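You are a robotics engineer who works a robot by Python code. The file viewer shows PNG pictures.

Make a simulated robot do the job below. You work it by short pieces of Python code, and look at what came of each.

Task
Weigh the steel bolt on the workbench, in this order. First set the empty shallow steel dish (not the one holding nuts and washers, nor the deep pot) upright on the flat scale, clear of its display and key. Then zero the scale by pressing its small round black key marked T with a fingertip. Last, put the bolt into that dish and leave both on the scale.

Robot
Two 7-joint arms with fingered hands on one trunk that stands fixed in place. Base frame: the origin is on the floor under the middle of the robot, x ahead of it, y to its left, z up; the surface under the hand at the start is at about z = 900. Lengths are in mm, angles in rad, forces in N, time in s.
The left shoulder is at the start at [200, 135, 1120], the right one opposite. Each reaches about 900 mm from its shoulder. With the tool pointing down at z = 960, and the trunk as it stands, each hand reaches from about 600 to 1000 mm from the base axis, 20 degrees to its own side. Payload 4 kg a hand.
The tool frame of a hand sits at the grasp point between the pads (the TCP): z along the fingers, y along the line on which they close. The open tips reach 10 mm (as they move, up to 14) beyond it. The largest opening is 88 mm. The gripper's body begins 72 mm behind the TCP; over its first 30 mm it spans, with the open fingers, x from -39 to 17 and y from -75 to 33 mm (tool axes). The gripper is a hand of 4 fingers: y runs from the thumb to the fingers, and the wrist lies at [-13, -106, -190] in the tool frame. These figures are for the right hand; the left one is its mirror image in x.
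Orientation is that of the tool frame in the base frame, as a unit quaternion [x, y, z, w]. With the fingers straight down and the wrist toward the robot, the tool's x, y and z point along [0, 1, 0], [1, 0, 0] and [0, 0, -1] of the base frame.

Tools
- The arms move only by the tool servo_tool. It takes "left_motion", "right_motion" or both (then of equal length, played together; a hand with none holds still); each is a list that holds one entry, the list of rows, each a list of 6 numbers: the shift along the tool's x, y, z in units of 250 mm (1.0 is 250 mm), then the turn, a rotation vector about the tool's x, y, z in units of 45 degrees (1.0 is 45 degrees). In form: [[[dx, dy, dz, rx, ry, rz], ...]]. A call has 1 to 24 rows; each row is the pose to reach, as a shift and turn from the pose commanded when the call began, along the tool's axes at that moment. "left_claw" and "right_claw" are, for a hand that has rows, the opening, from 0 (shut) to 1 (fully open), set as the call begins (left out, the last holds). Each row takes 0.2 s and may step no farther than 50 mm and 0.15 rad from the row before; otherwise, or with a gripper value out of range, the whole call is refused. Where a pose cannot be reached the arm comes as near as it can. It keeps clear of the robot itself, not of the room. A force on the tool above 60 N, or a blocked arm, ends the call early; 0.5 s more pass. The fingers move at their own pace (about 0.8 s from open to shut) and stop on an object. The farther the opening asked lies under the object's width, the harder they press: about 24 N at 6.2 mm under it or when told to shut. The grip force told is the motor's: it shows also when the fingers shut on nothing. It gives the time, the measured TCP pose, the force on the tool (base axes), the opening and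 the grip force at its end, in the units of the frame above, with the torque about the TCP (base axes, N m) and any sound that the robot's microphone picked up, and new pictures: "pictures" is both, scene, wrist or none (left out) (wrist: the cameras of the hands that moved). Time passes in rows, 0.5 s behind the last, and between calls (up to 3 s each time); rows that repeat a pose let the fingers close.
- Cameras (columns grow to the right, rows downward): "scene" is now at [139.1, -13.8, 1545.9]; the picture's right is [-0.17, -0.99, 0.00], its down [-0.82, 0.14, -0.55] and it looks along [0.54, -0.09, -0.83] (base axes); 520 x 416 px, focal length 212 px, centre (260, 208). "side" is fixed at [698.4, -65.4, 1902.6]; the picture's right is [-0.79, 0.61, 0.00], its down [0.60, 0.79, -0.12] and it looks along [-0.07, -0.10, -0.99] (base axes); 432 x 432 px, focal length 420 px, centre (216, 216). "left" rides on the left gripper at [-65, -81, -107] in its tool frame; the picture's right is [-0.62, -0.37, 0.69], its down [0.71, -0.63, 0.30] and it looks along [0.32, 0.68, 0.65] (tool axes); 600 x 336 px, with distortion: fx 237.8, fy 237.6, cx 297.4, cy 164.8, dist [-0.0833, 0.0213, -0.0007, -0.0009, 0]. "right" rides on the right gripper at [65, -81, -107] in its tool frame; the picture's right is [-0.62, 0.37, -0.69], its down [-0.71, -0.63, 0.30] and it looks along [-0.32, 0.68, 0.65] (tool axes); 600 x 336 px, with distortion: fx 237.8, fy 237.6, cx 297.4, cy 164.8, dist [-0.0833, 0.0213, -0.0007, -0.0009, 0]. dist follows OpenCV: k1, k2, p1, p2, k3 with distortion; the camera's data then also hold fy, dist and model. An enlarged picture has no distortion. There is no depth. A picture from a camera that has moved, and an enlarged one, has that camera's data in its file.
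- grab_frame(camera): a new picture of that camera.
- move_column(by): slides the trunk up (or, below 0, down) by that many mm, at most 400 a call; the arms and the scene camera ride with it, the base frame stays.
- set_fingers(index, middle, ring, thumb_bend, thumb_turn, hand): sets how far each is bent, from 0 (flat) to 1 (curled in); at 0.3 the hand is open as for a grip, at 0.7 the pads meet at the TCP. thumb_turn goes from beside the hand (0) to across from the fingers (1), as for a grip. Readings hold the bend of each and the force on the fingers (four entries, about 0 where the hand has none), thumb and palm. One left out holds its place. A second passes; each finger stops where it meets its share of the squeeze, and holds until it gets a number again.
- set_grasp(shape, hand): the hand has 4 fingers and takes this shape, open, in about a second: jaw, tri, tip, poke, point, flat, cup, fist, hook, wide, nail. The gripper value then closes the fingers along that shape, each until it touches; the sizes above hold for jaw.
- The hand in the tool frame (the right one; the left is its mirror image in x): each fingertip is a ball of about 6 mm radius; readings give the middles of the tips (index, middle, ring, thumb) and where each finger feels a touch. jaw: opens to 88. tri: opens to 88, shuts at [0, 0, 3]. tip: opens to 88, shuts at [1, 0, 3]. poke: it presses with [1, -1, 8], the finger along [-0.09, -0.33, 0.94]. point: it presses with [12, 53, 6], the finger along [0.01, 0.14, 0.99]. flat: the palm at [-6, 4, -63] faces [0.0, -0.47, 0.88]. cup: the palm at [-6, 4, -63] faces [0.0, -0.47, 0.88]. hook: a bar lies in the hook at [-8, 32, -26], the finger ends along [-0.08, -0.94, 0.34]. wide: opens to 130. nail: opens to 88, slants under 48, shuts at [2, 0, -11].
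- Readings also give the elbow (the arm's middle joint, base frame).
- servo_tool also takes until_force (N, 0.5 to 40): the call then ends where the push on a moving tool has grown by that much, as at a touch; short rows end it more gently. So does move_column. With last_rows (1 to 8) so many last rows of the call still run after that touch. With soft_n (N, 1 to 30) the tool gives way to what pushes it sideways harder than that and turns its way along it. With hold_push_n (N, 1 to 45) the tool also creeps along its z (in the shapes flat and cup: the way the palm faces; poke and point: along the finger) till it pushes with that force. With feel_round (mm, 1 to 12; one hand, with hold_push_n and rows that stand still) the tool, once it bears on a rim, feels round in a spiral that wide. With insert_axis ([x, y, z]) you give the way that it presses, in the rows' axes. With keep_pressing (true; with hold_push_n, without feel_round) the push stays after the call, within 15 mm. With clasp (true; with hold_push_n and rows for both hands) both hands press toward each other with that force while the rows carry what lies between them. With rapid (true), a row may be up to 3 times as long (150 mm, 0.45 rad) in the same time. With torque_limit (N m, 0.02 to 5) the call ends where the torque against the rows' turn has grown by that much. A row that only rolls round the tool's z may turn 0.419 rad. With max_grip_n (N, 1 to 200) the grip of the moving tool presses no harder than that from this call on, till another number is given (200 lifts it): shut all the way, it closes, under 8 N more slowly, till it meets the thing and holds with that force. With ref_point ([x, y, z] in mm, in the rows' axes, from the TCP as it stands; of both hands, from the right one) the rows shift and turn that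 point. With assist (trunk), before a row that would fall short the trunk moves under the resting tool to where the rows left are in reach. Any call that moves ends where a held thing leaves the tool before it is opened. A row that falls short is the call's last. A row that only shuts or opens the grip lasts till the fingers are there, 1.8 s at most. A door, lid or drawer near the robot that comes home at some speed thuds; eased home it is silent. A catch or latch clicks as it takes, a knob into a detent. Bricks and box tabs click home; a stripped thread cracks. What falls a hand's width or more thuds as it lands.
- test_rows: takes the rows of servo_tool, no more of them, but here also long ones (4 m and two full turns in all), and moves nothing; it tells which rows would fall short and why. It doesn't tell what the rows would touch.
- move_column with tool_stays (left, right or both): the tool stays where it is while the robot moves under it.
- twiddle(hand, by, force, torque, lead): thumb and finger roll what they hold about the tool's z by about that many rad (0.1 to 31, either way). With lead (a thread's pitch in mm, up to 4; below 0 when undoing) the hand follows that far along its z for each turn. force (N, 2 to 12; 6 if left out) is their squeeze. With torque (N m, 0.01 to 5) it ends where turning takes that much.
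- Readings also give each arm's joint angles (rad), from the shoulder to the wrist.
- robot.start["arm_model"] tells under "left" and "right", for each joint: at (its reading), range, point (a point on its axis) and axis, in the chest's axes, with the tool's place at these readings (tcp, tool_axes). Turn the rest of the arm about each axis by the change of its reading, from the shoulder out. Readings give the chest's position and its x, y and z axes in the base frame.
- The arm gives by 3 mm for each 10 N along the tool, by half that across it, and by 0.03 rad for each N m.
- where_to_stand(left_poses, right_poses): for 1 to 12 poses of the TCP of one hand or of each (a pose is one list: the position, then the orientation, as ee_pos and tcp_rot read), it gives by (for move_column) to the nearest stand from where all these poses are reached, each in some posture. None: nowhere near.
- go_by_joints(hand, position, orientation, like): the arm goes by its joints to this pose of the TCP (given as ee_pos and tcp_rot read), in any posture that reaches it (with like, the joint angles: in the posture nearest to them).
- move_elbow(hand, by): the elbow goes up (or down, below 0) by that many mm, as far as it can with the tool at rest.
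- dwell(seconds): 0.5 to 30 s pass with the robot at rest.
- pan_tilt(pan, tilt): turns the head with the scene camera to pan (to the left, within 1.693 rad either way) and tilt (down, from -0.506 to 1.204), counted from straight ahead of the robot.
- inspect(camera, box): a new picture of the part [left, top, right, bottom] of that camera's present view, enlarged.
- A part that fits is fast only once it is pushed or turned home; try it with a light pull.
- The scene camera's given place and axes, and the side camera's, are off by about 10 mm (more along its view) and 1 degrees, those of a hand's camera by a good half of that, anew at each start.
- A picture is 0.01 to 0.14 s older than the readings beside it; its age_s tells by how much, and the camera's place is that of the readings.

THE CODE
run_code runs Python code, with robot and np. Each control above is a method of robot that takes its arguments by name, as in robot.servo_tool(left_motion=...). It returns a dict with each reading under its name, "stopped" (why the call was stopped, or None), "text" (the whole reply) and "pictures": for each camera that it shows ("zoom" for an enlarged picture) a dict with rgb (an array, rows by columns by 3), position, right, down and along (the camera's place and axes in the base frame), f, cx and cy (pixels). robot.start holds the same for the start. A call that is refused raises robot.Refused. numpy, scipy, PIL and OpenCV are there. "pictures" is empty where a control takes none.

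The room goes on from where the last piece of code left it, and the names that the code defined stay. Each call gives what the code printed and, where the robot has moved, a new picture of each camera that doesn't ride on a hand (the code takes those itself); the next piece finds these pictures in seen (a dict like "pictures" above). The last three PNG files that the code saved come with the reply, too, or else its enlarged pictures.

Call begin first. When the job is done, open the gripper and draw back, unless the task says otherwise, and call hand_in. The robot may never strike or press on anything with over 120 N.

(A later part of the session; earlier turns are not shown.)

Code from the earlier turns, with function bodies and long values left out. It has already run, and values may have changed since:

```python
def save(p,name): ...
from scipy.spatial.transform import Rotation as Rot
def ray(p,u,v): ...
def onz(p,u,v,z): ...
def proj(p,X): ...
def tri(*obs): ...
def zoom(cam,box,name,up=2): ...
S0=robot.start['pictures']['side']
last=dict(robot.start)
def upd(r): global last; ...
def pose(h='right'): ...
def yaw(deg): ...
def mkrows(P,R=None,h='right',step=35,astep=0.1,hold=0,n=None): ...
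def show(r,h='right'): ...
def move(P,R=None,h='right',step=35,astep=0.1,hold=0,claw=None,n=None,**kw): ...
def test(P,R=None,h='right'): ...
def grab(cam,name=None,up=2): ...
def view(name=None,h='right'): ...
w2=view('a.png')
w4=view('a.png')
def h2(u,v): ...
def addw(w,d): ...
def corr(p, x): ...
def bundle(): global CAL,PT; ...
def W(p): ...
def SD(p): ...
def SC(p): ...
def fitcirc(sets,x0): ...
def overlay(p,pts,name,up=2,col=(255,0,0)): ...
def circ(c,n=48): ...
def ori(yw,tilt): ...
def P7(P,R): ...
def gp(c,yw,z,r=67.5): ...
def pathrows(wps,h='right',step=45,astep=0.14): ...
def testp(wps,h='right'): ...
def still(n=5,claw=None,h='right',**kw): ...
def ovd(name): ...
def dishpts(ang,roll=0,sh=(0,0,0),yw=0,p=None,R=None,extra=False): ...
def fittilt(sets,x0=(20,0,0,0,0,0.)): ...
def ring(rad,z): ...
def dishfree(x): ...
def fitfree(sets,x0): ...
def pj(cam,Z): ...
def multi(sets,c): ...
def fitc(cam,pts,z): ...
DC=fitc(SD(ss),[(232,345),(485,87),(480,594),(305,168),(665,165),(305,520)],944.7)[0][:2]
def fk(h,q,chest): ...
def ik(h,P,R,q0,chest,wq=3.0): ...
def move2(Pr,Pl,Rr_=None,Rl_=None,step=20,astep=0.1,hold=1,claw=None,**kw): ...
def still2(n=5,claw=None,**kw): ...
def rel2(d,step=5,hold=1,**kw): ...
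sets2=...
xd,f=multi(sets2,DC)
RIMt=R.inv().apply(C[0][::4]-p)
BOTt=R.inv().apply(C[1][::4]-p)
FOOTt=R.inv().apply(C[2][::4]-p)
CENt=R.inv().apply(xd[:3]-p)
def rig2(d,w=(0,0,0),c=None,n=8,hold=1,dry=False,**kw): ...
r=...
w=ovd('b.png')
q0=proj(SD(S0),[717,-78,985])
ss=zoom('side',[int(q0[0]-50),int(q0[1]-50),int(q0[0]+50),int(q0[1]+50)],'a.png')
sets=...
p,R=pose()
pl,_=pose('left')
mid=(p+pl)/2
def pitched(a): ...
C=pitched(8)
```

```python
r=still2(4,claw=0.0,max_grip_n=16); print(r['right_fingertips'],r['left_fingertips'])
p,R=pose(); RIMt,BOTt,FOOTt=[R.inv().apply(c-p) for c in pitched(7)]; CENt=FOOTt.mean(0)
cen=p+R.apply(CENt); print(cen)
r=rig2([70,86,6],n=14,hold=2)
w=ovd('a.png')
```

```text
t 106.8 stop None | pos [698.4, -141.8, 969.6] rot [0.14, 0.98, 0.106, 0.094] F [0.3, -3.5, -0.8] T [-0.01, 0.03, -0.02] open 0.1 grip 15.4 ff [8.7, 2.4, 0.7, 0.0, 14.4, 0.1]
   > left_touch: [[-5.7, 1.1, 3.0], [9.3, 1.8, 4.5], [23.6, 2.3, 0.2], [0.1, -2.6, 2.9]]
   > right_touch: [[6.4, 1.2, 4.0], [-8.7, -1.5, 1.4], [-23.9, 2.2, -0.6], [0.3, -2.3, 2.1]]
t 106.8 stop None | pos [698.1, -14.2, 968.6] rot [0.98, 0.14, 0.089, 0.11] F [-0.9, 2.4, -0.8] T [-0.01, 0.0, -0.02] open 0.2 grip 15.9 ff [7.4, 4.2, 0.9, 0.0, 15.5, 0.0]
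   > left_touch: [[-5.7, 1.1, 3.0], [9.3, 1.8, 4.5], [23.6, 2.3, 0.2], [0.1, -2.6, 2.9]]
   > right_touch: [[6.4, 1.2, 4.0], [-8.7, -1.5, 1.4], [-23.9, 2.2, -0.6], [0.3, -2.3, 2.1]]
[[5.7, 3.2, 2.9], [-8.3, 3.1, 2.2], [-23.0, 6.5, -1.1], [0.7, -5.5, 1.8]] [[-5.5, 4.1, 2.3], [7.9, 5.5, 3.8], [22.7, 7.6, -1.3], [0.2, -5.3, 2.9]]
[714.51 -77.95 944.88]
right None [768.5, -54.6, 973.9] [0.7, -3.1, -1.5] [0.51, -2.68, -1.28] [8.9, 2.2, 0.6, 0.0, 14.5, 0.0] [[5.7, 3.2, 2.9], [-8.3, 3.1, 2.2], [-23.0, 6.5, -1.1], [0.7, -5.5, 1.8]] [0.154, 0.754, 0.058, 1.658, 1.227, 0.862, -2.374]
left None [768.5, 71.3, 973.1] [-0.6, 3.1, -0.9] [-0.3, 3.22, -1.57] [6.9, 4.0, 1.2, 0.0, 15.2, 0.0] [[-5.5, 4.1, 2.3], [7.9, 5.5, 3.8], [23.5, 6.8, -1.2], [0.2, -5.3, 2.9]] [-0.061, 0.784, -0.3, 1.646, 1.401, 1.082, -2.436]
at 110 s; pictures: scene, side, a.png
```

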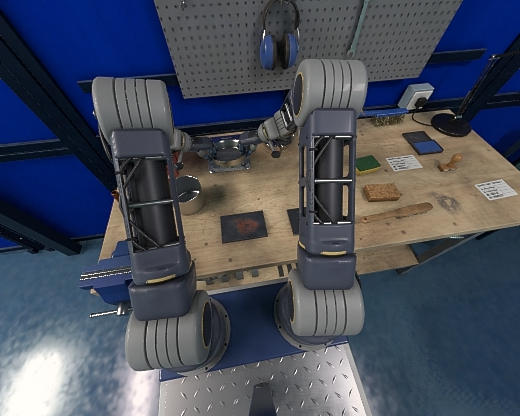

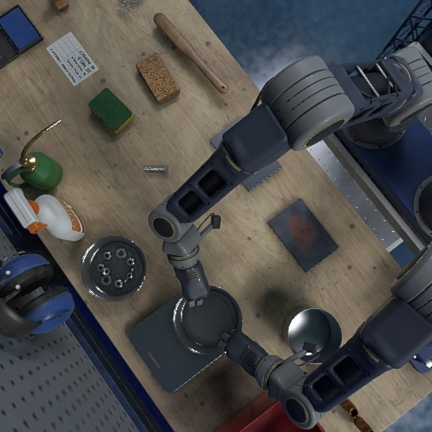

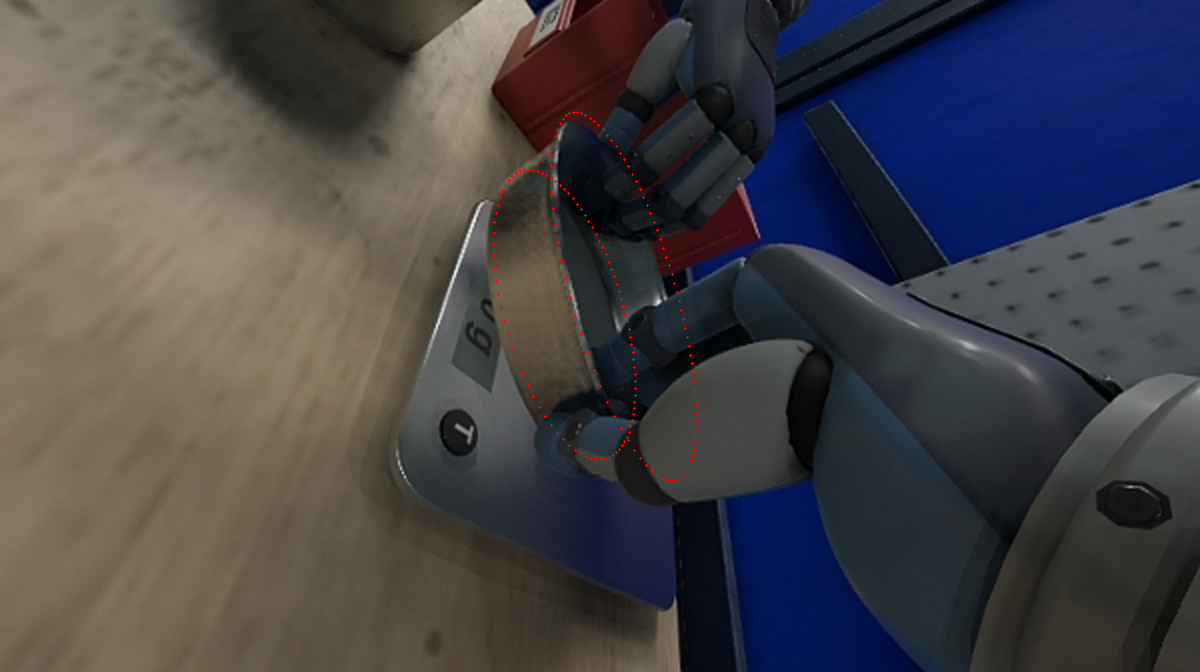

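```python
rig2([85,0,-25],n=14,dry=True)
r=rig2([85,0,-4],n=14,hold=2)
if r['stopped'] is None: r=rig2([0,0,-12],n=5,hold=3,until_force=3)
w=ovd('a.png'); wl=view('b.png',h='left')
p,R=pose(); print(p+R.apply(CENt),(p+R.apply(FOOTt))[:,2].min(),(p+R.apply(FOOTt))[:,2].max())
q0=proj(SD(S0),[860,8,940]); ss=zoom('side',[int(q0[0]-75),int(q0[1]-75),int(q0[0]+75),int(q0[1]+75)],'c.png')
```

```text
every row is in reach
left fingertips at the last pose, as now bent (base frame): [[850.0, 65.0, 947.0], [864.0, 67.0, 949.0], [876.0, 71.0, 956.0], [852.0, 75.0, 946.0]]
right fingertips at the last pose, as now bent (base frame): [[850.0, -50.0, 947.0], [864.0, -54.0, 950.0], [877.0, -56.0, 956.0], [852.0, -61.0, 946.0]]
right None [853.8, -56.2, 969.2] [-1.2, -1.5, -1.9] [0.11, -2.68, -1.78] [8.8, 2.8, 2.0, 0.1, 15.3, 0.0] [[4.7, 5.7, 2.8], [-8.1, 4.1, 2.2], [-23.0, 5.9, -0.3], [0.7, -5.5, 1.8]] [0.089, 0.963, -0.016, 1.223, 1.124, 0.974, -2.129]
left None [851.5, 71.5, 970.7] [0.7, 1.8, -1.5] [-0.08, 2.52, -1.14] [7.8, 3.8, 1.0, 0.1, 14.9, 0.1] [[-5.5, 4.1, 2.3], [7.9, 5.5, 3.8], [23.5, 6.8, -1.2], [0.2, -5.3, 2.9]] [-0.044, 0.99, -0.316, 1.216, 1.344, 1.147, -2.189]
right None [854.9, -56.9, 958.8] [0.4, -1.7, -2.2] [0.32, -2.97, -1.62] [8.3, 2.5, 1.8, 0.0, 15.1, 0.0] [[4.7, 5.7, 2.8], [-8.1, 4.1, 2.2], [-22.0, 6.1, 0.0], [0.7, -5.5, 1.8]] [0.094, 0.979, -0.009, 1.225, 1.129, 0.962, -2.147]
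left None [853.3, 71.0, 958.6] [-0.5, 3.1, -1.6] [-0.38, 2.38, -1.24] [8.1, 3.3, 1.0, 0.0, 14.8, 0.1] [[-5.5, 4.1, 2.3], [7.9, 5.5, 3.8], [23.5, 6.8, -1.2], [0.2, -5.3, 2.9]] [-0.038, 1.009, -0.307, 1.215, 1.353, 1.134, -2.208]
[870.95   6.96 934.07] 928.31494994933 939.8181629682529
at 116 s; pictures: scene, side, a.png, b.png, c.png
```

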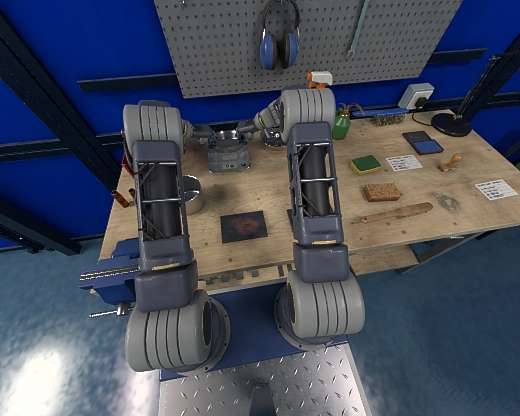

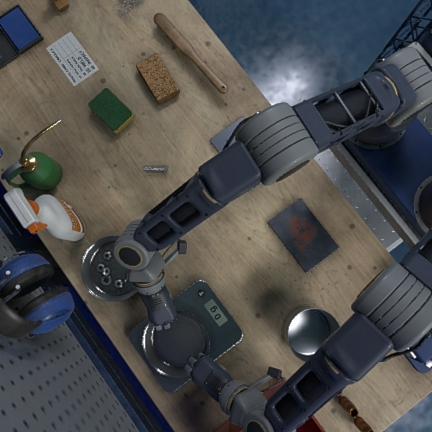

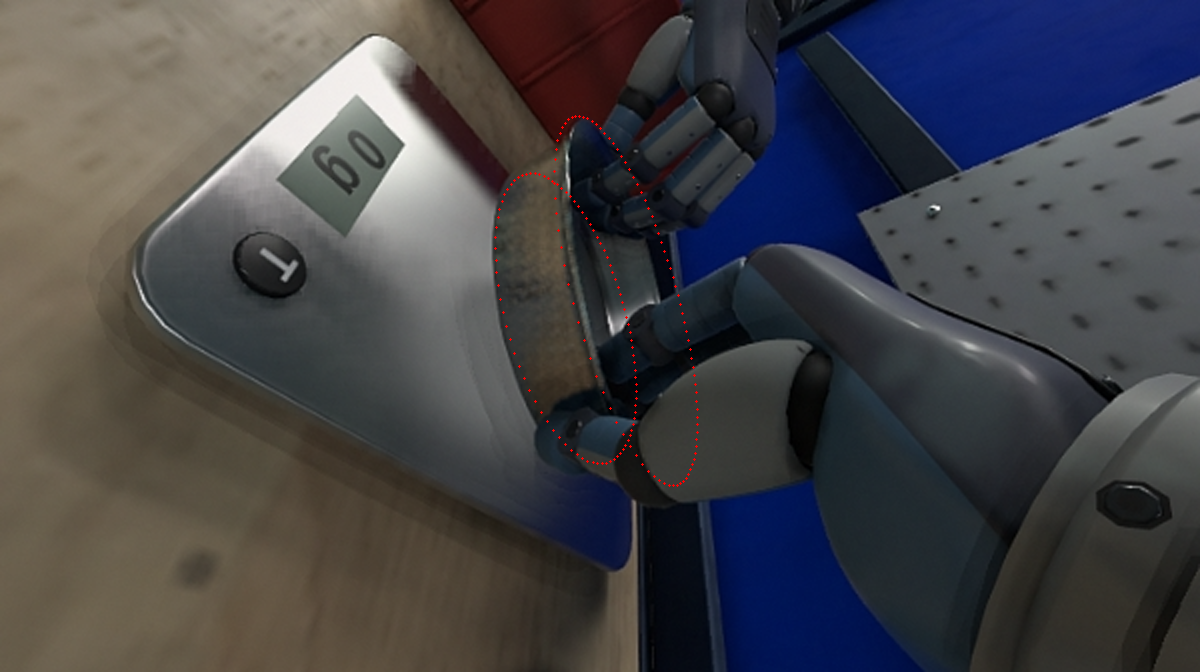

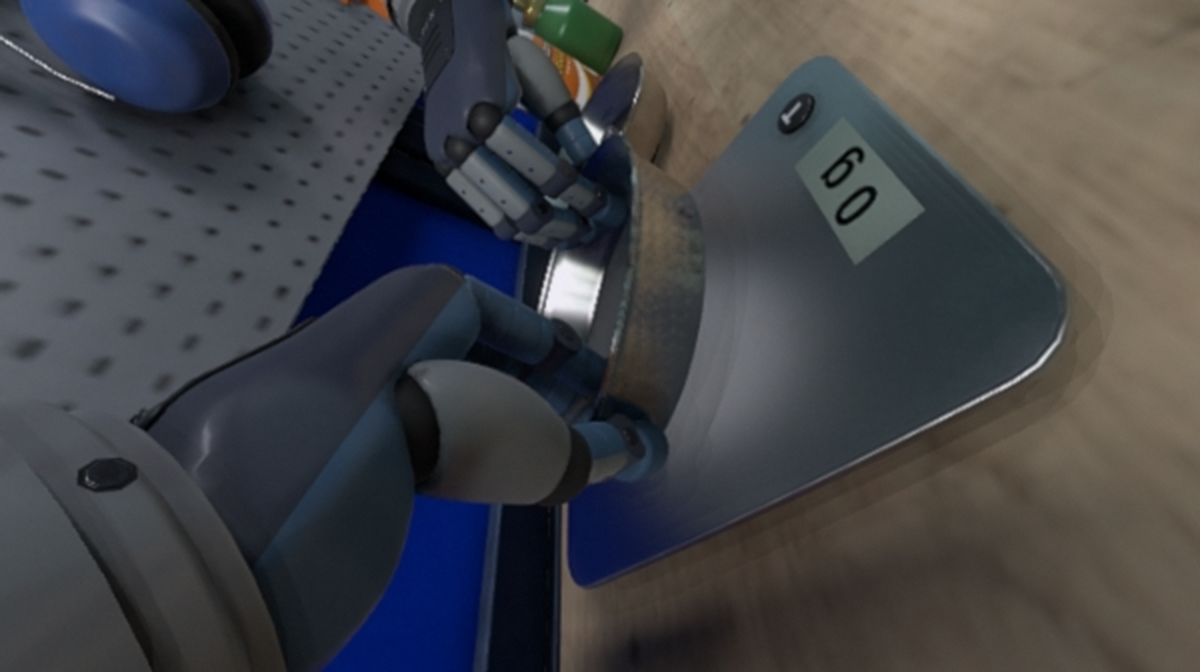

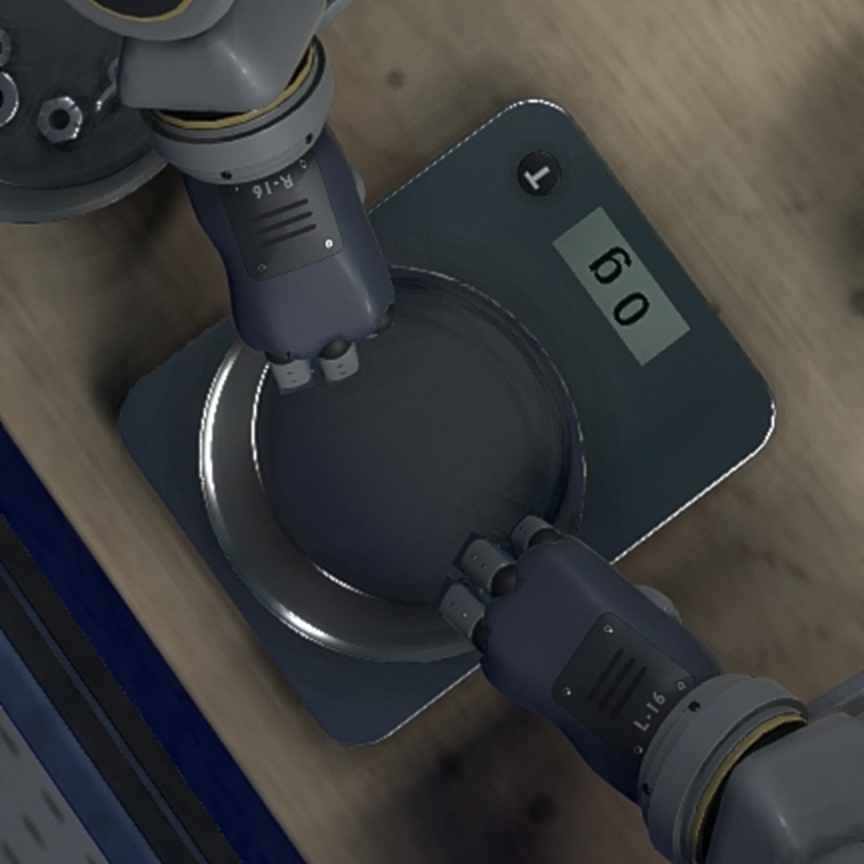

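```python
r=rig2([0,0,-8],n=6,hold=3,until_force=4)
for i in range(6):
    r=rig2([0,0,-1.8],n=2,hold=4,until_force=4)
    fz=(r.get('right_mean force') or r['right_wrist_force'])[2]+(r.get('left_mean force') or r['left_wrist_force'])[2]
    print('   Fz',fz)
    if fz>0.8 or r['stopped']: break
w=view('a.png'); wl=view('b.png',h='left')
```

```text
right None [853.9, -55.0, 952.6] [-2.1, -2.0, 0.9] [-2.27, -2.81, 1.15] [7.0, 2.3, 4.9, 0.0, 16.4, 0.0] [[5.0, 3.6, 3.4], [-8.3, 3.2, 2.5], [-22.7, 4.7, -0.7], [1.5, -7.4, 2.0]] [0.096, 0.991, -0.002, 1.225, 1.134, 0.953, -2.162]
left None [852.9, 71.3, 952.2] [-0.2, 1.7, 0.6] [-1.69, 1.9, 1.3] [7.4, 4.5, 1.9, 0.0, 15.1, 0.1] [[-5.5, 4.1, 2.3], [7.9, 5.5, 3.8], [23.5, 6.8, -1.2], [0.2, -5.3, 2.9]] [-0.035, 1.018, -0.3, 1.22, 1.358, 1.127, -2.225]
right None [854.1, -54.9, 949.9] [-1.9, -4.4, 1.9] [-1.72, -3.24, 1.41] [6.8, 2.4, 5.0, 0.0, 16.5, 0.1] [[6.5, 4.0, 3.4], [-8.3, 3.2, 2.5], [-23.2, 5.7, -1.2], [1.5, -7.4, 2.0]] [0.096, 0.993, 0.0, 1.229, 1.136, 0.949, -2.168]
left None [852.2, 71.0, 950.2] [-0.9, 3.0, 0.9] [-1.33, 2.65, 1.52] [6.6, 5.0, 1.9, 0.0, 15.6, 0.1] [[-5.5, 4.1, 2.3], [7.9, 5.5, 3.8], [23.5, 6.8, -1.2], [0.2, -5.3, 2.9]] [-0.035, 1.021, -0.298, 1.22, 1.36, 1.126, -2.229]
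   Fz 2.9299999999999997
at 119 s; pictures: scene, side, a.png, b.png
```

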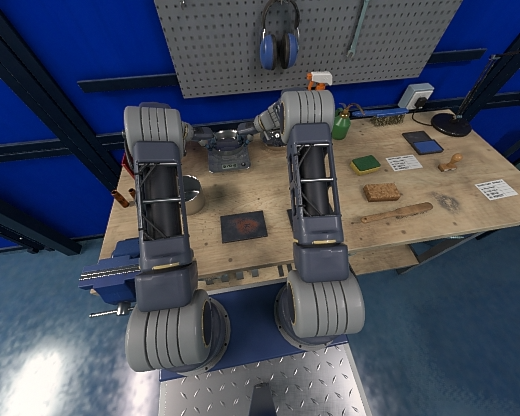

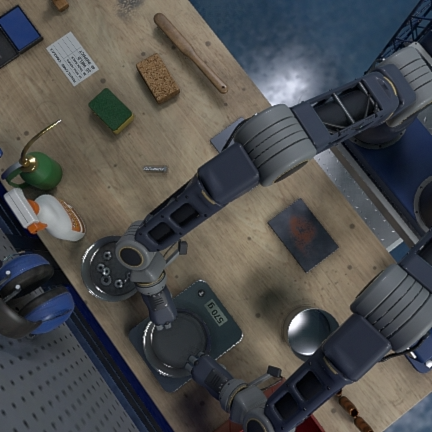

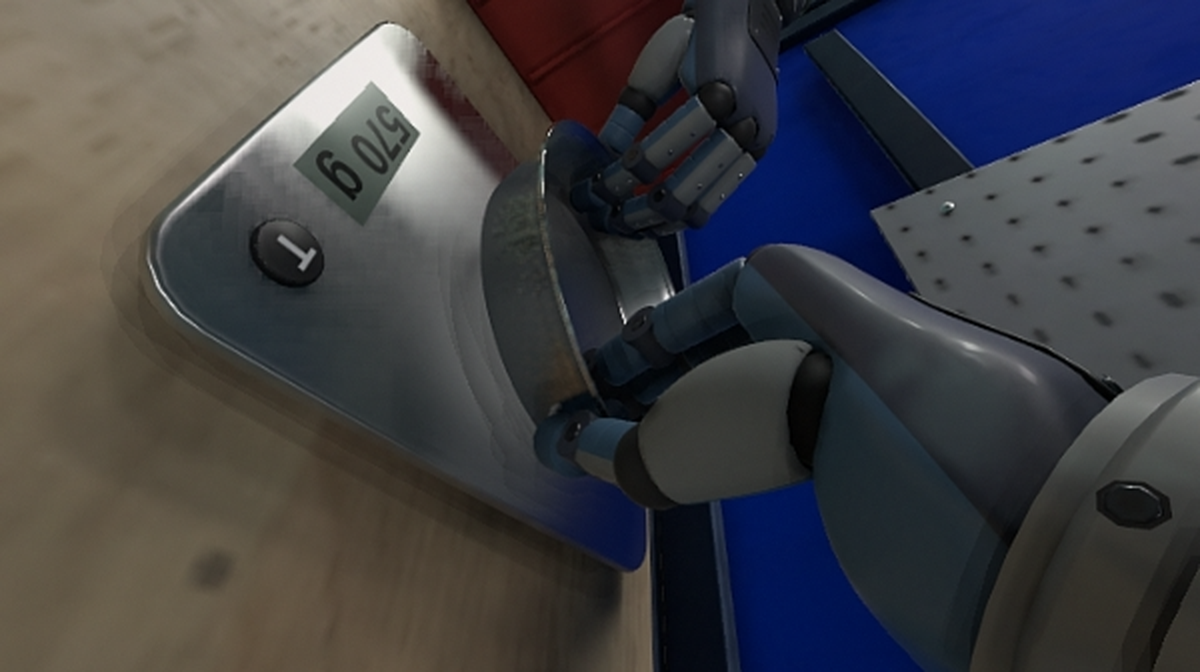

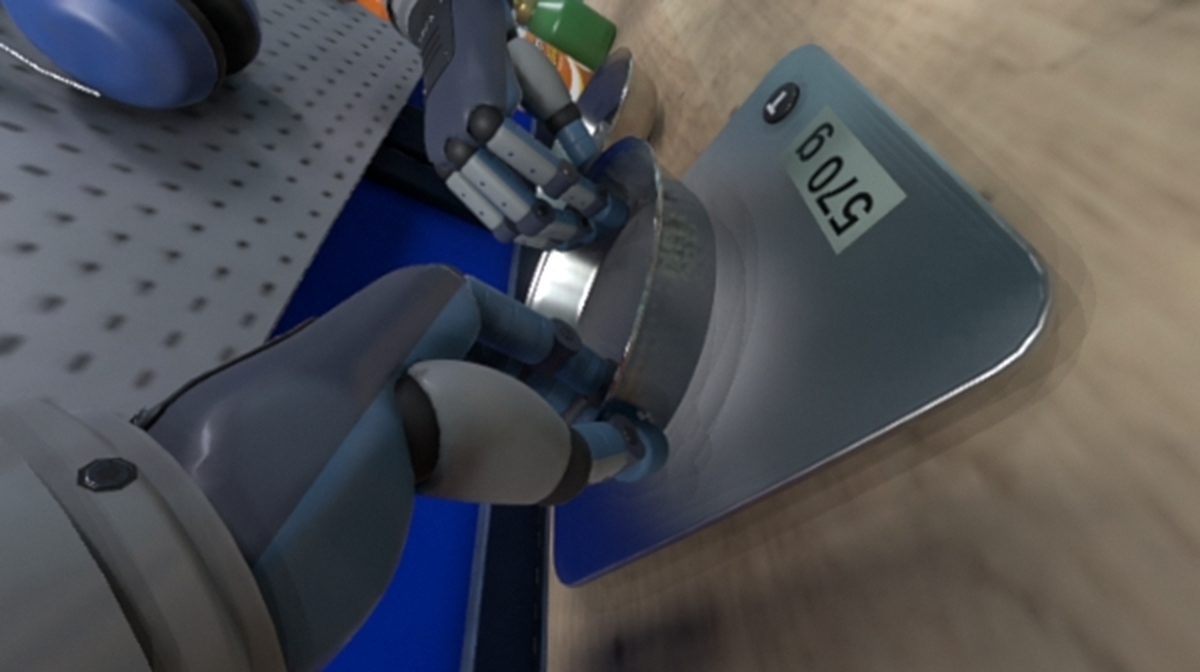

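```python
r=rig2([0,0,-2],n=2,hold=5,max_grip_n=4)
r=still2(6,max_grip_n=2); print(r['right_mean force'],r['left_mean force'])
r=still2(10,claw=0.3); print(r['right_fingertips'],r['left_fingertips'],r['right_mean force'],r['left_mean force'])
w=view('a.png'); wl=view('b.png',h='left')
```

```text
right None [854.4, -54.4, 946.0] [0.1, -1.1, -0.7] [-0.72, -1.38, -0.1] [1.6, 0.0, 0.0, 0.1, 3.3, 0.0] [[4.7, 5.1, 1.8], [-9.4, 5.5, 2.6], [-22.9, 8.6, 0.2], [0.1, -7.4, 3.6]] [0.098, 1.0, 0.002, 1.227, 1.138, 0.946, -2.169]
left None [852.6, 69.9, 946.4] [-0.4, 1.8, -0.8] [-0.94, 1.85, -0.18] [0.8, 2.0, 0.3, 0.1, 4.9, 0.0] [[-5.5, 4.4, 3.0], [10.1, 5.8, 4.0], [22.5, 8.7, 0.5], [0.3, -7.8, 3.9]] [-0.033, 1.026, -0.297, 1.216, 1.36, 1.122, -2.229]
t 121.7 stop None | pos [854.4, -54.3, 946.2] rot [0.14, 0.98, 0.105, 0.094] F [-0.3, -2.1, 0.4] T [-0.03, 0.02, 0.0] open 0.0 grip 2.1 ff [1.2, 0.0, 0.0, 0.0, 2.5, 0.0]
   > left_touch: [[-7.2, 0.8, 3.3], [9.8, 2.2, 5.2], -, [0.4, -2.0, 3.2]]
   > right_touch: [[4.2, 0.1, 4.0], -, -, [-0.2, -2.8, 3.3]]
t 121.7 stop None | pos [852.7, 69.8, 946.3] rot [0.98, 0.14, 0.091, 0.11] F [-0.7, 1.0, -0.7] T [-0.05, 0.01, -0.05] open 0.2 grip 1.9 ff [0.4, 1.9, 0.0, 0.1, 3.6, 0.0]
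   > left_touch: [[-7.2, 0.8, 3.3], [9.8, 2.2, 5.2], -, [0.4, -2.0, 3.2]]
   > right_touch: [[4.2, 0.1, 4.0], -, -, [-0.2, -2.8, 3.3]]
[-0.37, -1.76, -0.54] [-0.71, 1.36, -0.69]
t 124.7 stop None | pos [854.4, -54.2, 946.2] rot [0.14, 0.98, 0.105, 0.094] F [-0.4, 1.0, 0.6] T [-0.05, -0.01, 0.03] open 24.9 grip 0.0 ff [0.0, 0.1, 0.0, 0.0, 0.0, 0.1]
t 124.7 stop None | pos [852.7, 69.6, 946.5] rot [0.98, 0.14, 0.091, 0.111] F [0.1, -0.1, 0.3] T [0.01, 0.0, 0.01] open 26.9 grip 0.1 ff [0.0, 0.0, 0.0, 0.0, 0.0, 0.0]
[[4.9, 18.5, 3.1], [-8.7, 19.4, 4.1], [-23.1, 18.9, 0.4], [0.3, -19.4, 2.6]] [[-5.2, 18.9, 3.4], [8.8, 19.0, 3.3], [22.3, 18.3, -0.1], [0.4, -20.5, 1.6]] [-0.12, -0.14, -0.15] [0.08, 0.1, -0.24]
at 125 s; pictures: scene, side, a.png, b.png
```

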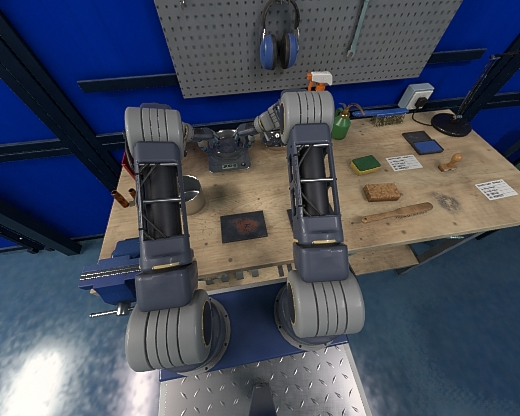

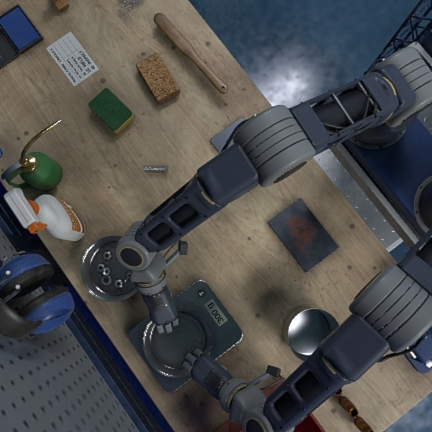

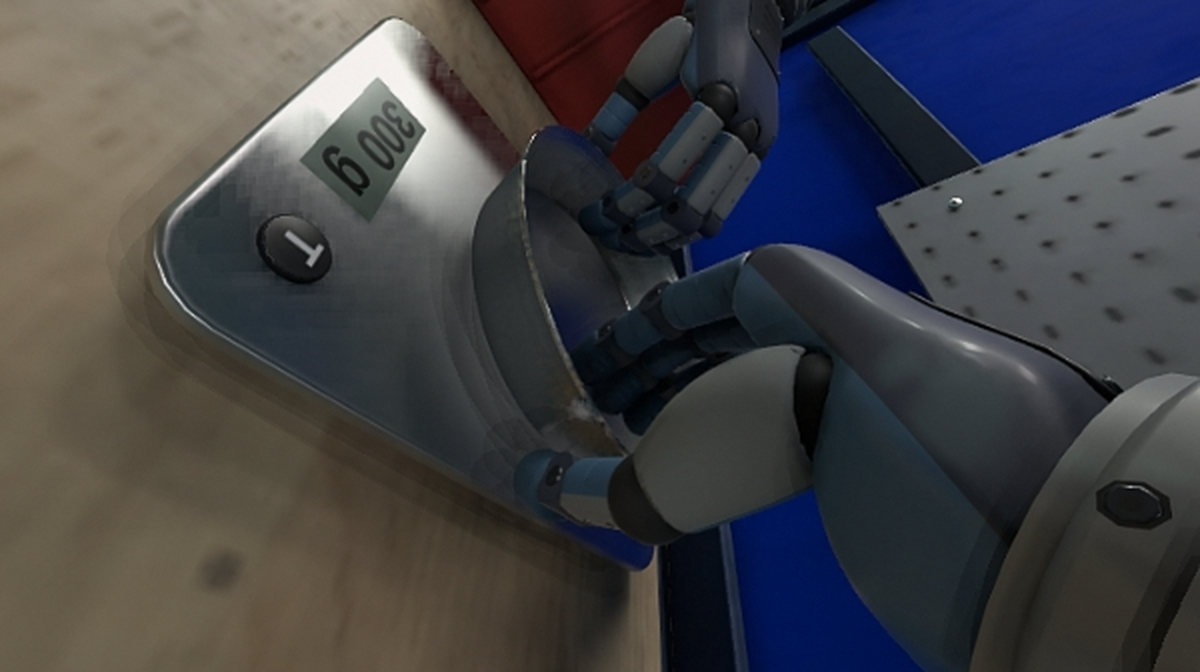

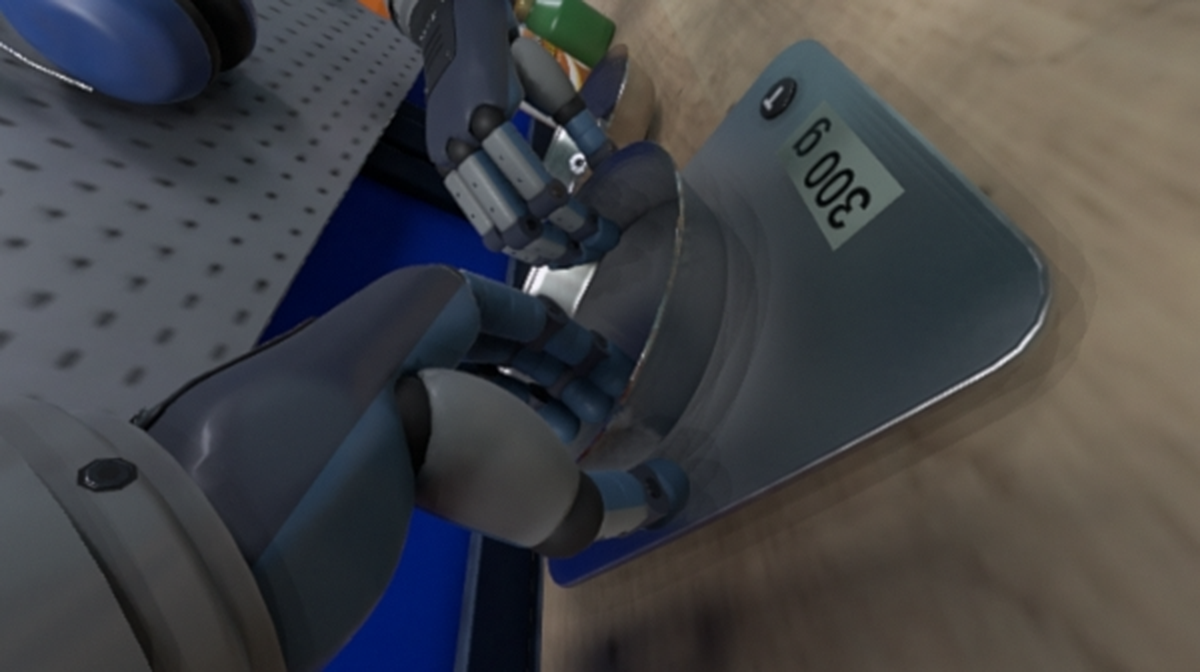

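```python
wkey=w
pr,_=pose(); pl,_=pose('left')
r=move2(pr+[-2,-8,36],pl+[-2,8,36],step=5,hold=0,until_force=3,max_grip_n=200)
if r['stopped'] is None:
    pr,_=pose(); pl,_=pose('left')
    r=move2(pr+[-10,-5,25],pl+[-10,5,25],step=15,hold=0)
    pr,_=pose(); pl,_=pose('left')
    r=move2(pr+[-160,-40,60],pl+[-160,60,110],step=25,hold=1)
q0=proj(SD(S0),[860,8,940]); ss=zoom('side',[int(q0[0]-70),int(q0[1]-70),int(q0[0]+70),int(q0[1]+70)],'c.png')
```

```text
t 126.8 stop None | pos [851.1, -62.9, 983.3] rot [0.14, 0.98, 0.105, 0.094] F [0.6, -0.6, -0.2] T [-0.02, 0.0, -0.01] open 24.9 grip 0.0 ff [0.0, 0.0, 0.0, 0.0, 0.0, 0.0]
t 126.8 stop None | pos [850.5, 79.3, 984.1] rot [0.98, 0.14, 0.091, 0.111] F [0.1, 1.1, -0.1] T [0.03, 0.01, 0.02] open 26.9 grip 0.0 ff [0.0, 0.0, 0.1, 0.0, 0.1, 0.0]
t 127.6 stop None | pos [841.7, -68.8, 1006.8] rot [0.14, 0.98, 0.105, 0.094] F [0.2, 0.3, 0.0] T [0.0, 0.02, -0.03] open 24.9 grip 0.1 ff [0.0, 0.0, 0.0, 0.0, 0.1, 0.0]
t 127.6 stop None | pos [841.8, 84.4, 1008.6] rot [0.98, 0.141, 0.092, 0.11] F [-0.3, 0.6, -0.4] T [-0.03, 0.01, 0.01] open 26.9 grip 0.1 ff [0.0, 0.0, 0.1, 0.0, 0.0, 0.0]
t 129.9 stop None | pos [682.4, -106.6, 1068.2] rot [0.14, 0.98, 0.105, 0.094] F [0.7, 0.3, 0.0] T [0.02, -0.02, 0.02] open 24.9 grip 0.0 ff [0.0, 0.0, 0.1, 0.0, 0.0, 0.0]
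t 129.9 stop None | pos [682.5, 142.7, 1118.8] rot [0.98, 0.14, 0.091, 0.11] F [0.5, -1.0, 0.4] T [0.0, -0.01, -0.04] open 26.9 grip 0.0 ff [0.1, 0.0, 0.0, 0.0, 0.0, 0.0]
at 130 s; pictures: scene, side, c.png
```

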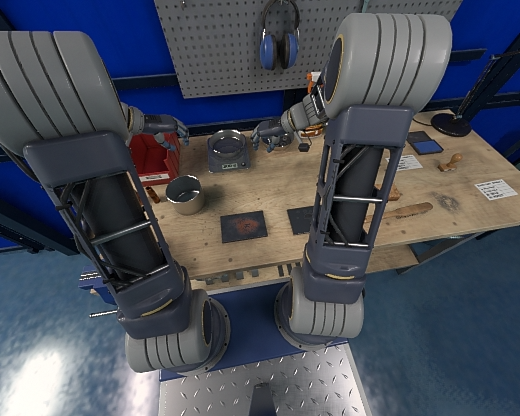

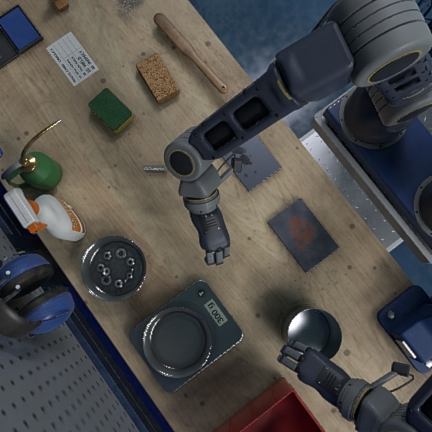

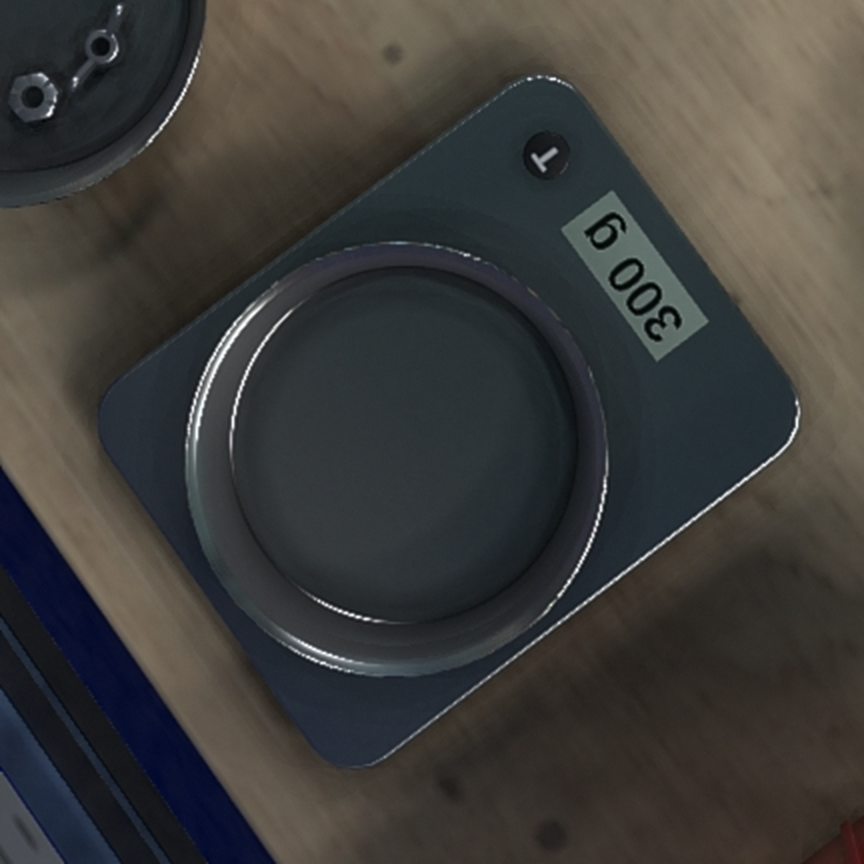

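```python
d=fitc(SD(ss),[(186,455),(400,241),(608,465),(395,676),(250,303),(545,612)],962.5); print('dish',d); DS=d[0][:2]
print('key',onz(SD(ss),546,155,921.5), tri((W(wkey),*h2(295,248)),(SD(ss),546,155),(W(w4),*h2(518,287)),(W(w2),*h2(395,114))))
r=move([560,260,1230],ori(-45,5),'left')
r=upd(robot.set_grasp(shape='point',hand='right')); show(r); print(r['right_fingertips'])
RK=ori(30,0); KEY=np.array([769.8,-46.1,921.])
tipT=np.array(r['right_fingertips'][0])
def tcp_for_tip(P,R,t): return np.array(P)-R.apply(t)
testp([(tcp_for_tip(KEY+[0,0,70],RK,tipT),RK),(tcp_for_tip(KEY+[0,0,0],RK,tipT),RK)])
```

```text
dish (array([871.63,   4.72,  74.42]), array([-0.08, -0.08,  0.01,  0.02,  0.13, -0.  ]))
key [769.85 -46.25 921.5 ] (array([770.53, -46.15, 921.18]), [0.8, 0.7, 0.2, 0.3])
t 132.2 stop None | pos [557.9, 259.3, 1230.1] rot [0.923, 0.383, 0.018, 0.041] F [0.6, -0.3, 0.4] T [-0.01, 0.01, -0.02] open 26.9 grip 0.0 ff [0.0, 0.0, 0.0, 0.0, 0.0, 0.0]
t 133.8 stop None | pos [682.5, -106.4, 1068.2] rot [0.14, 0.98, 0.105, 0.094] F [-0.7, -0.3, 0.5] T [0.0, 0.0, -0.03] open 0.0 grip 0.0 ff [0.0, 0.0, 0.0, 0.0, 0.1, 0.0]
[[12.5, 53.6, -0.3], [-7.6, -7.4, -43.0], [-20.8, -8.2, -49.0], [14.7, 28.0, -22.5]]
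every row is in reach
right fingertips at the last pose, as now bent (base frame): [[769.0, -49.0, 921.0], [727.0, -97.0, 965.0], [733.0, -108.0, 970.0], [746.0, -59.0, 944.0]]
at 134 s; pictures: scene, side
```

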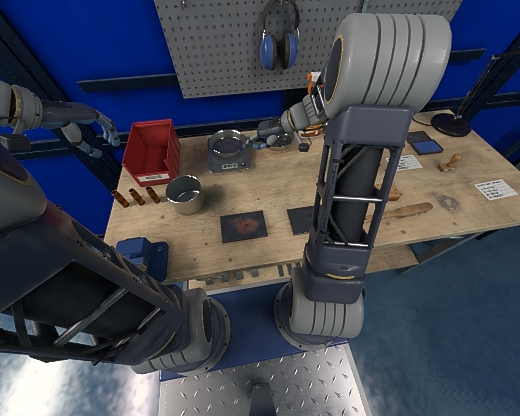

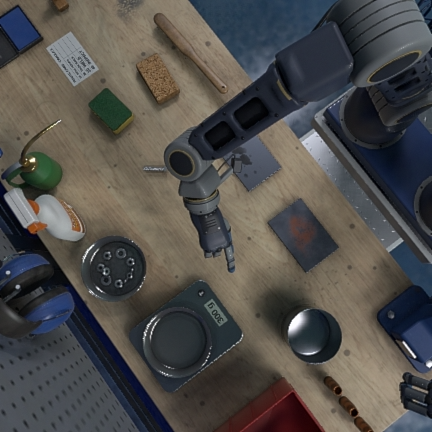

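```python
KEY=np.array([770.1,-46.1,921.])
r=move(tcp_for_tip(KEY+[-10,-8,80],RK,tipT),RK,step=25)
r=move(tcp_for_tip(KEY+[0,0,22],RK,tipT),RK,step=12,hold=3)
def tipnow(i=0,h='right'):
    p,R=pose(h); return p+R.apply(last[h+'_fingertips'][i])
print(tipnow(),last['right_fingertips'],last['right_joint angles'])
w=view(); q=proj(W(w),KEY+[0,0,10])
zz=zoom('right',[int(q[0]-60),int(q[1]-40),int(q[0]+60),int(q[1]+40)],'a.png')
t=tipnow()
overlay(W(zz),circ([KEY[0],KEY[1],KEY[2],9])+[t-[0,0,k] for k in range(0,23,2)],'a.png',up=1)
q=proj(SC(grab('scene')),KEY+[0,0,10]); zc=zoom('scene',[int(q[0]-25),int(q[1]-22),int(q[0]+25),int(q[1]+18)],'b.png')
overlay(SC(zc),circ([KEY[0],KEY[1],KEY[2],9])+[t-[0,0,k] for k in range(0,23,2)],'b.png',up=1)
```

```text
t 136.0 stop None | pos [719.1, -92.4, 1000.5] rot [0.501, 0.866, 0.002, -0.004] F [-0.4, 0.6, 0.2] T [-0.01, 0.03, 0.0] open 0.0 grip 0.0 ff [0.0, 0.0, 0.1, 0.0, 0.0, 0.1]
t 137.6 stop None | pos [729.2, -86.4, 943.0] rot [0.499, 0.866, -0.002, 0.001] F [-0.1, 0.0, 0.3] T [0.0, -0.02, -0.02] open 0.0 grip 0.1 ff [0.0, 0.0, 0.1, 0.1, 0.0, 0.1]
[769.3  -48.71 943.12] [[12.5, 53.6, -0.3], [-8.4, -6.5, -48.4], [-21.1, -8.6, -51.7], [14.1, 26.1, -22.9]] [0.033, 0.616, 0.0, 1.953, 1.569, 0.321, -2.033]
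at 138 s; pictures: scene, side, a.png, b.png
```

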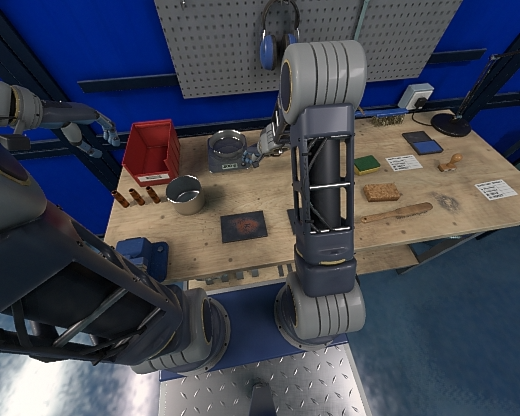

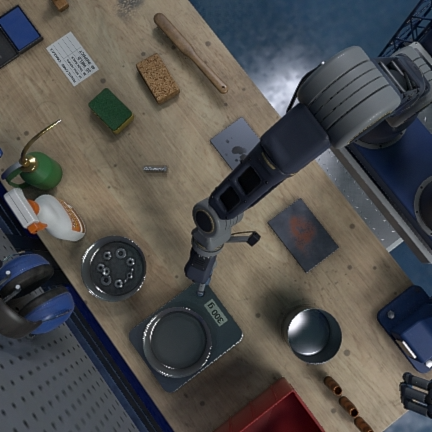

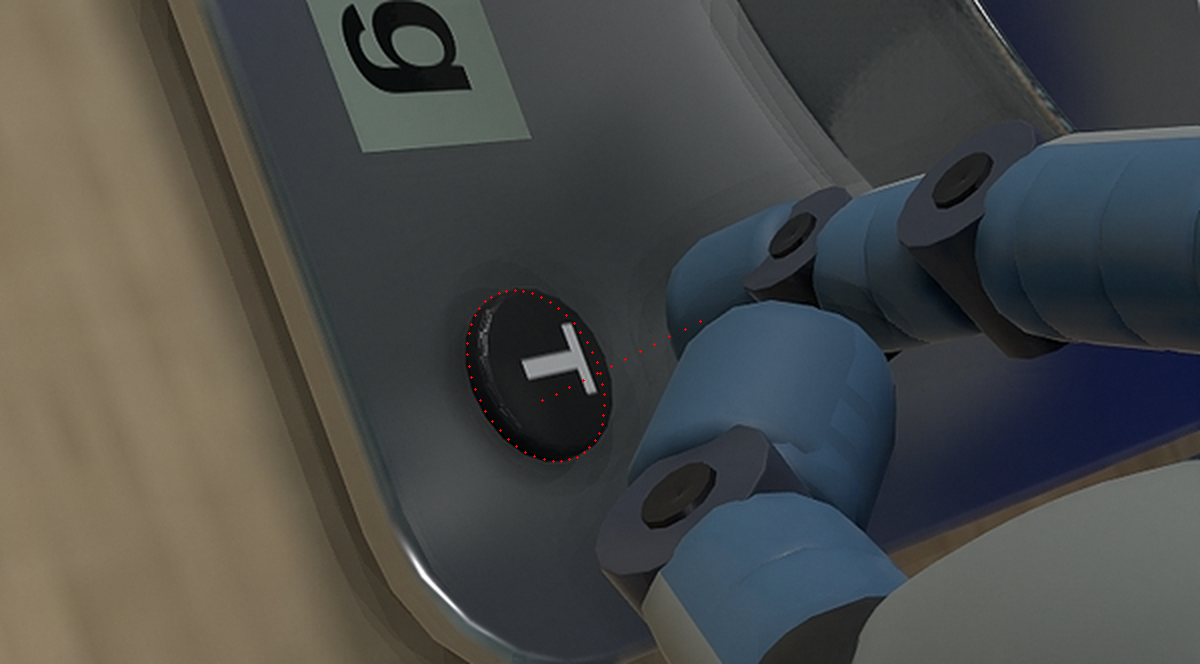

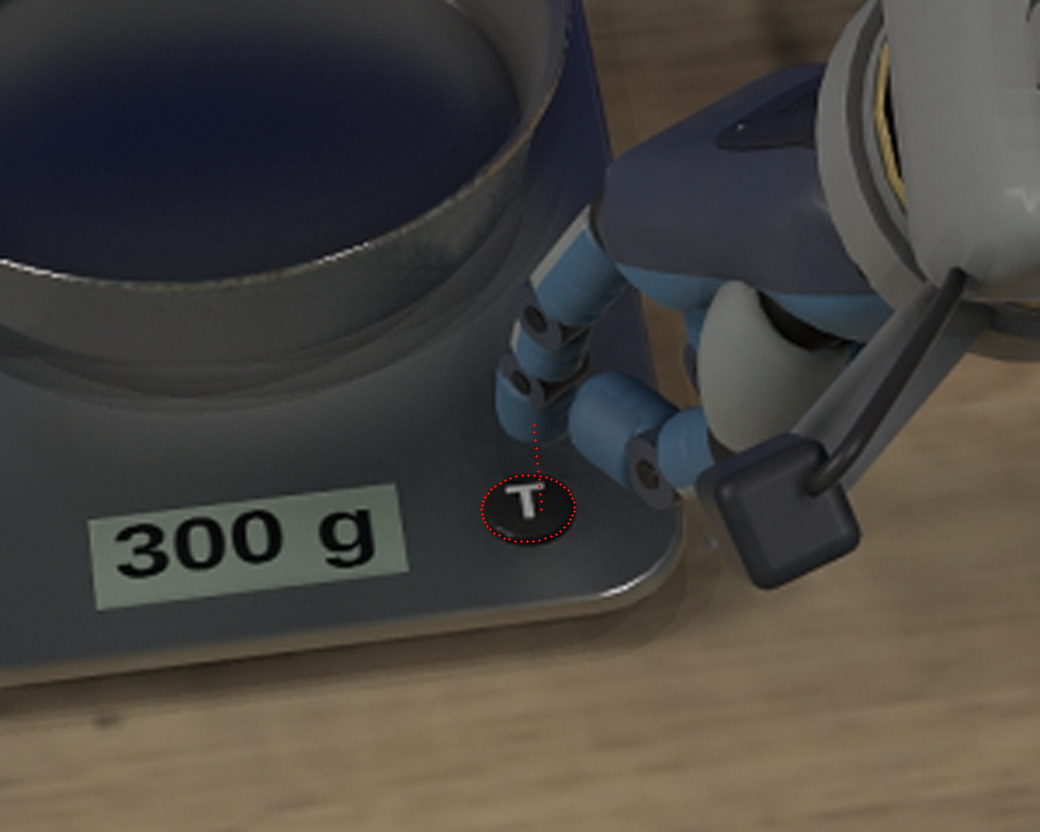

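```python
p,R=pose(); t=tipnow()
r=move(p+[KEY[0]-t[0],KEY[1]-t[1],-8],None,step=4,hold=3); print(tipnow())
def press(F,depth):
    p,R=pose(); t=tipnow(); rows=[]
    dxy=np.clip(KEY[:2]-t[:2],-1.5,1.5)*0.6
    n=int(np.ceil(depth/1.0))
    for i in range(1,n+1): rows.append(list(map(float,np.r_[R.inv().apply([*(dxy*min(1,i/3)),-depth*i/n])/250,0,0,0])))
    for up in (0,4,10,18): rows.append(list(map(float,np.r_[R.inv().apply([*dxy,-depth+up])/250,0,0,0])))
    r=upd(robot.servo_tool(right_motion=[rows],until_force=F,last_rows=4)); show(r); print(tipnow()); return r
t=tipnow()
r=press(4,t[2]-921.5)
print([l for l in r['text'].split('\n') if not l.startswith(('left','right_'))])
r=upd(robot.dwell(seconds=1.5))
q=proj(SC(grab('scene')),KEY+[0,25,10]); zc=zoom('scene',[int(q[0]-25),int(q[1]-22),int(q[0]+25),int(q[1]+18)],'b.png')
```

```text
t 138.9 stop None | pos [730.4, -82.9, 936.2] rot [0.499, 0.866, -0.002, 0.001] F [-0.2, 0.1, -0.2] T [0.02, 0.0, 0.02] open 0.0 grip 0.1 ff [0.1, 0.0, 0.1, 0.0, 0.1, 0.1]
[770.5  -45.21 936.32]
t 143.6 stop None | pos [731.6, -82.3, 939.8] rot [0.499, 0.867, 0.0, 0.002] F [-0.5, -0.9, -0.7] T [0.02, 0.03, 0.02] open 80.3 grip 0.1 ff [0.0, 0.0, 0.0, 0.0, 0.0, 0.0]
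   > a touch in row 16; it went on from row 17
   > heard: click
[772.03 -46.2  941.67]
['time_s: 143.6', "right joints allow a turn about the tool's z of: [6.283, -3.142]", 'a touch in row 16; it went on from row 17', 'trunk travel left (down, up): [-566.0, 204.0]', 'chest position: [202.1, 0.3, 1110.4]', 'chest axes: [[1.0, 0.0, -0.0014], [0.0, 1.0, -0.0001], [0.0014, 0.0001, 1.0]]', 'head pan, tilt: [-0.171, 0.984]', 'heard: click']
at 145 s; pictures: scene, side, b.png
```

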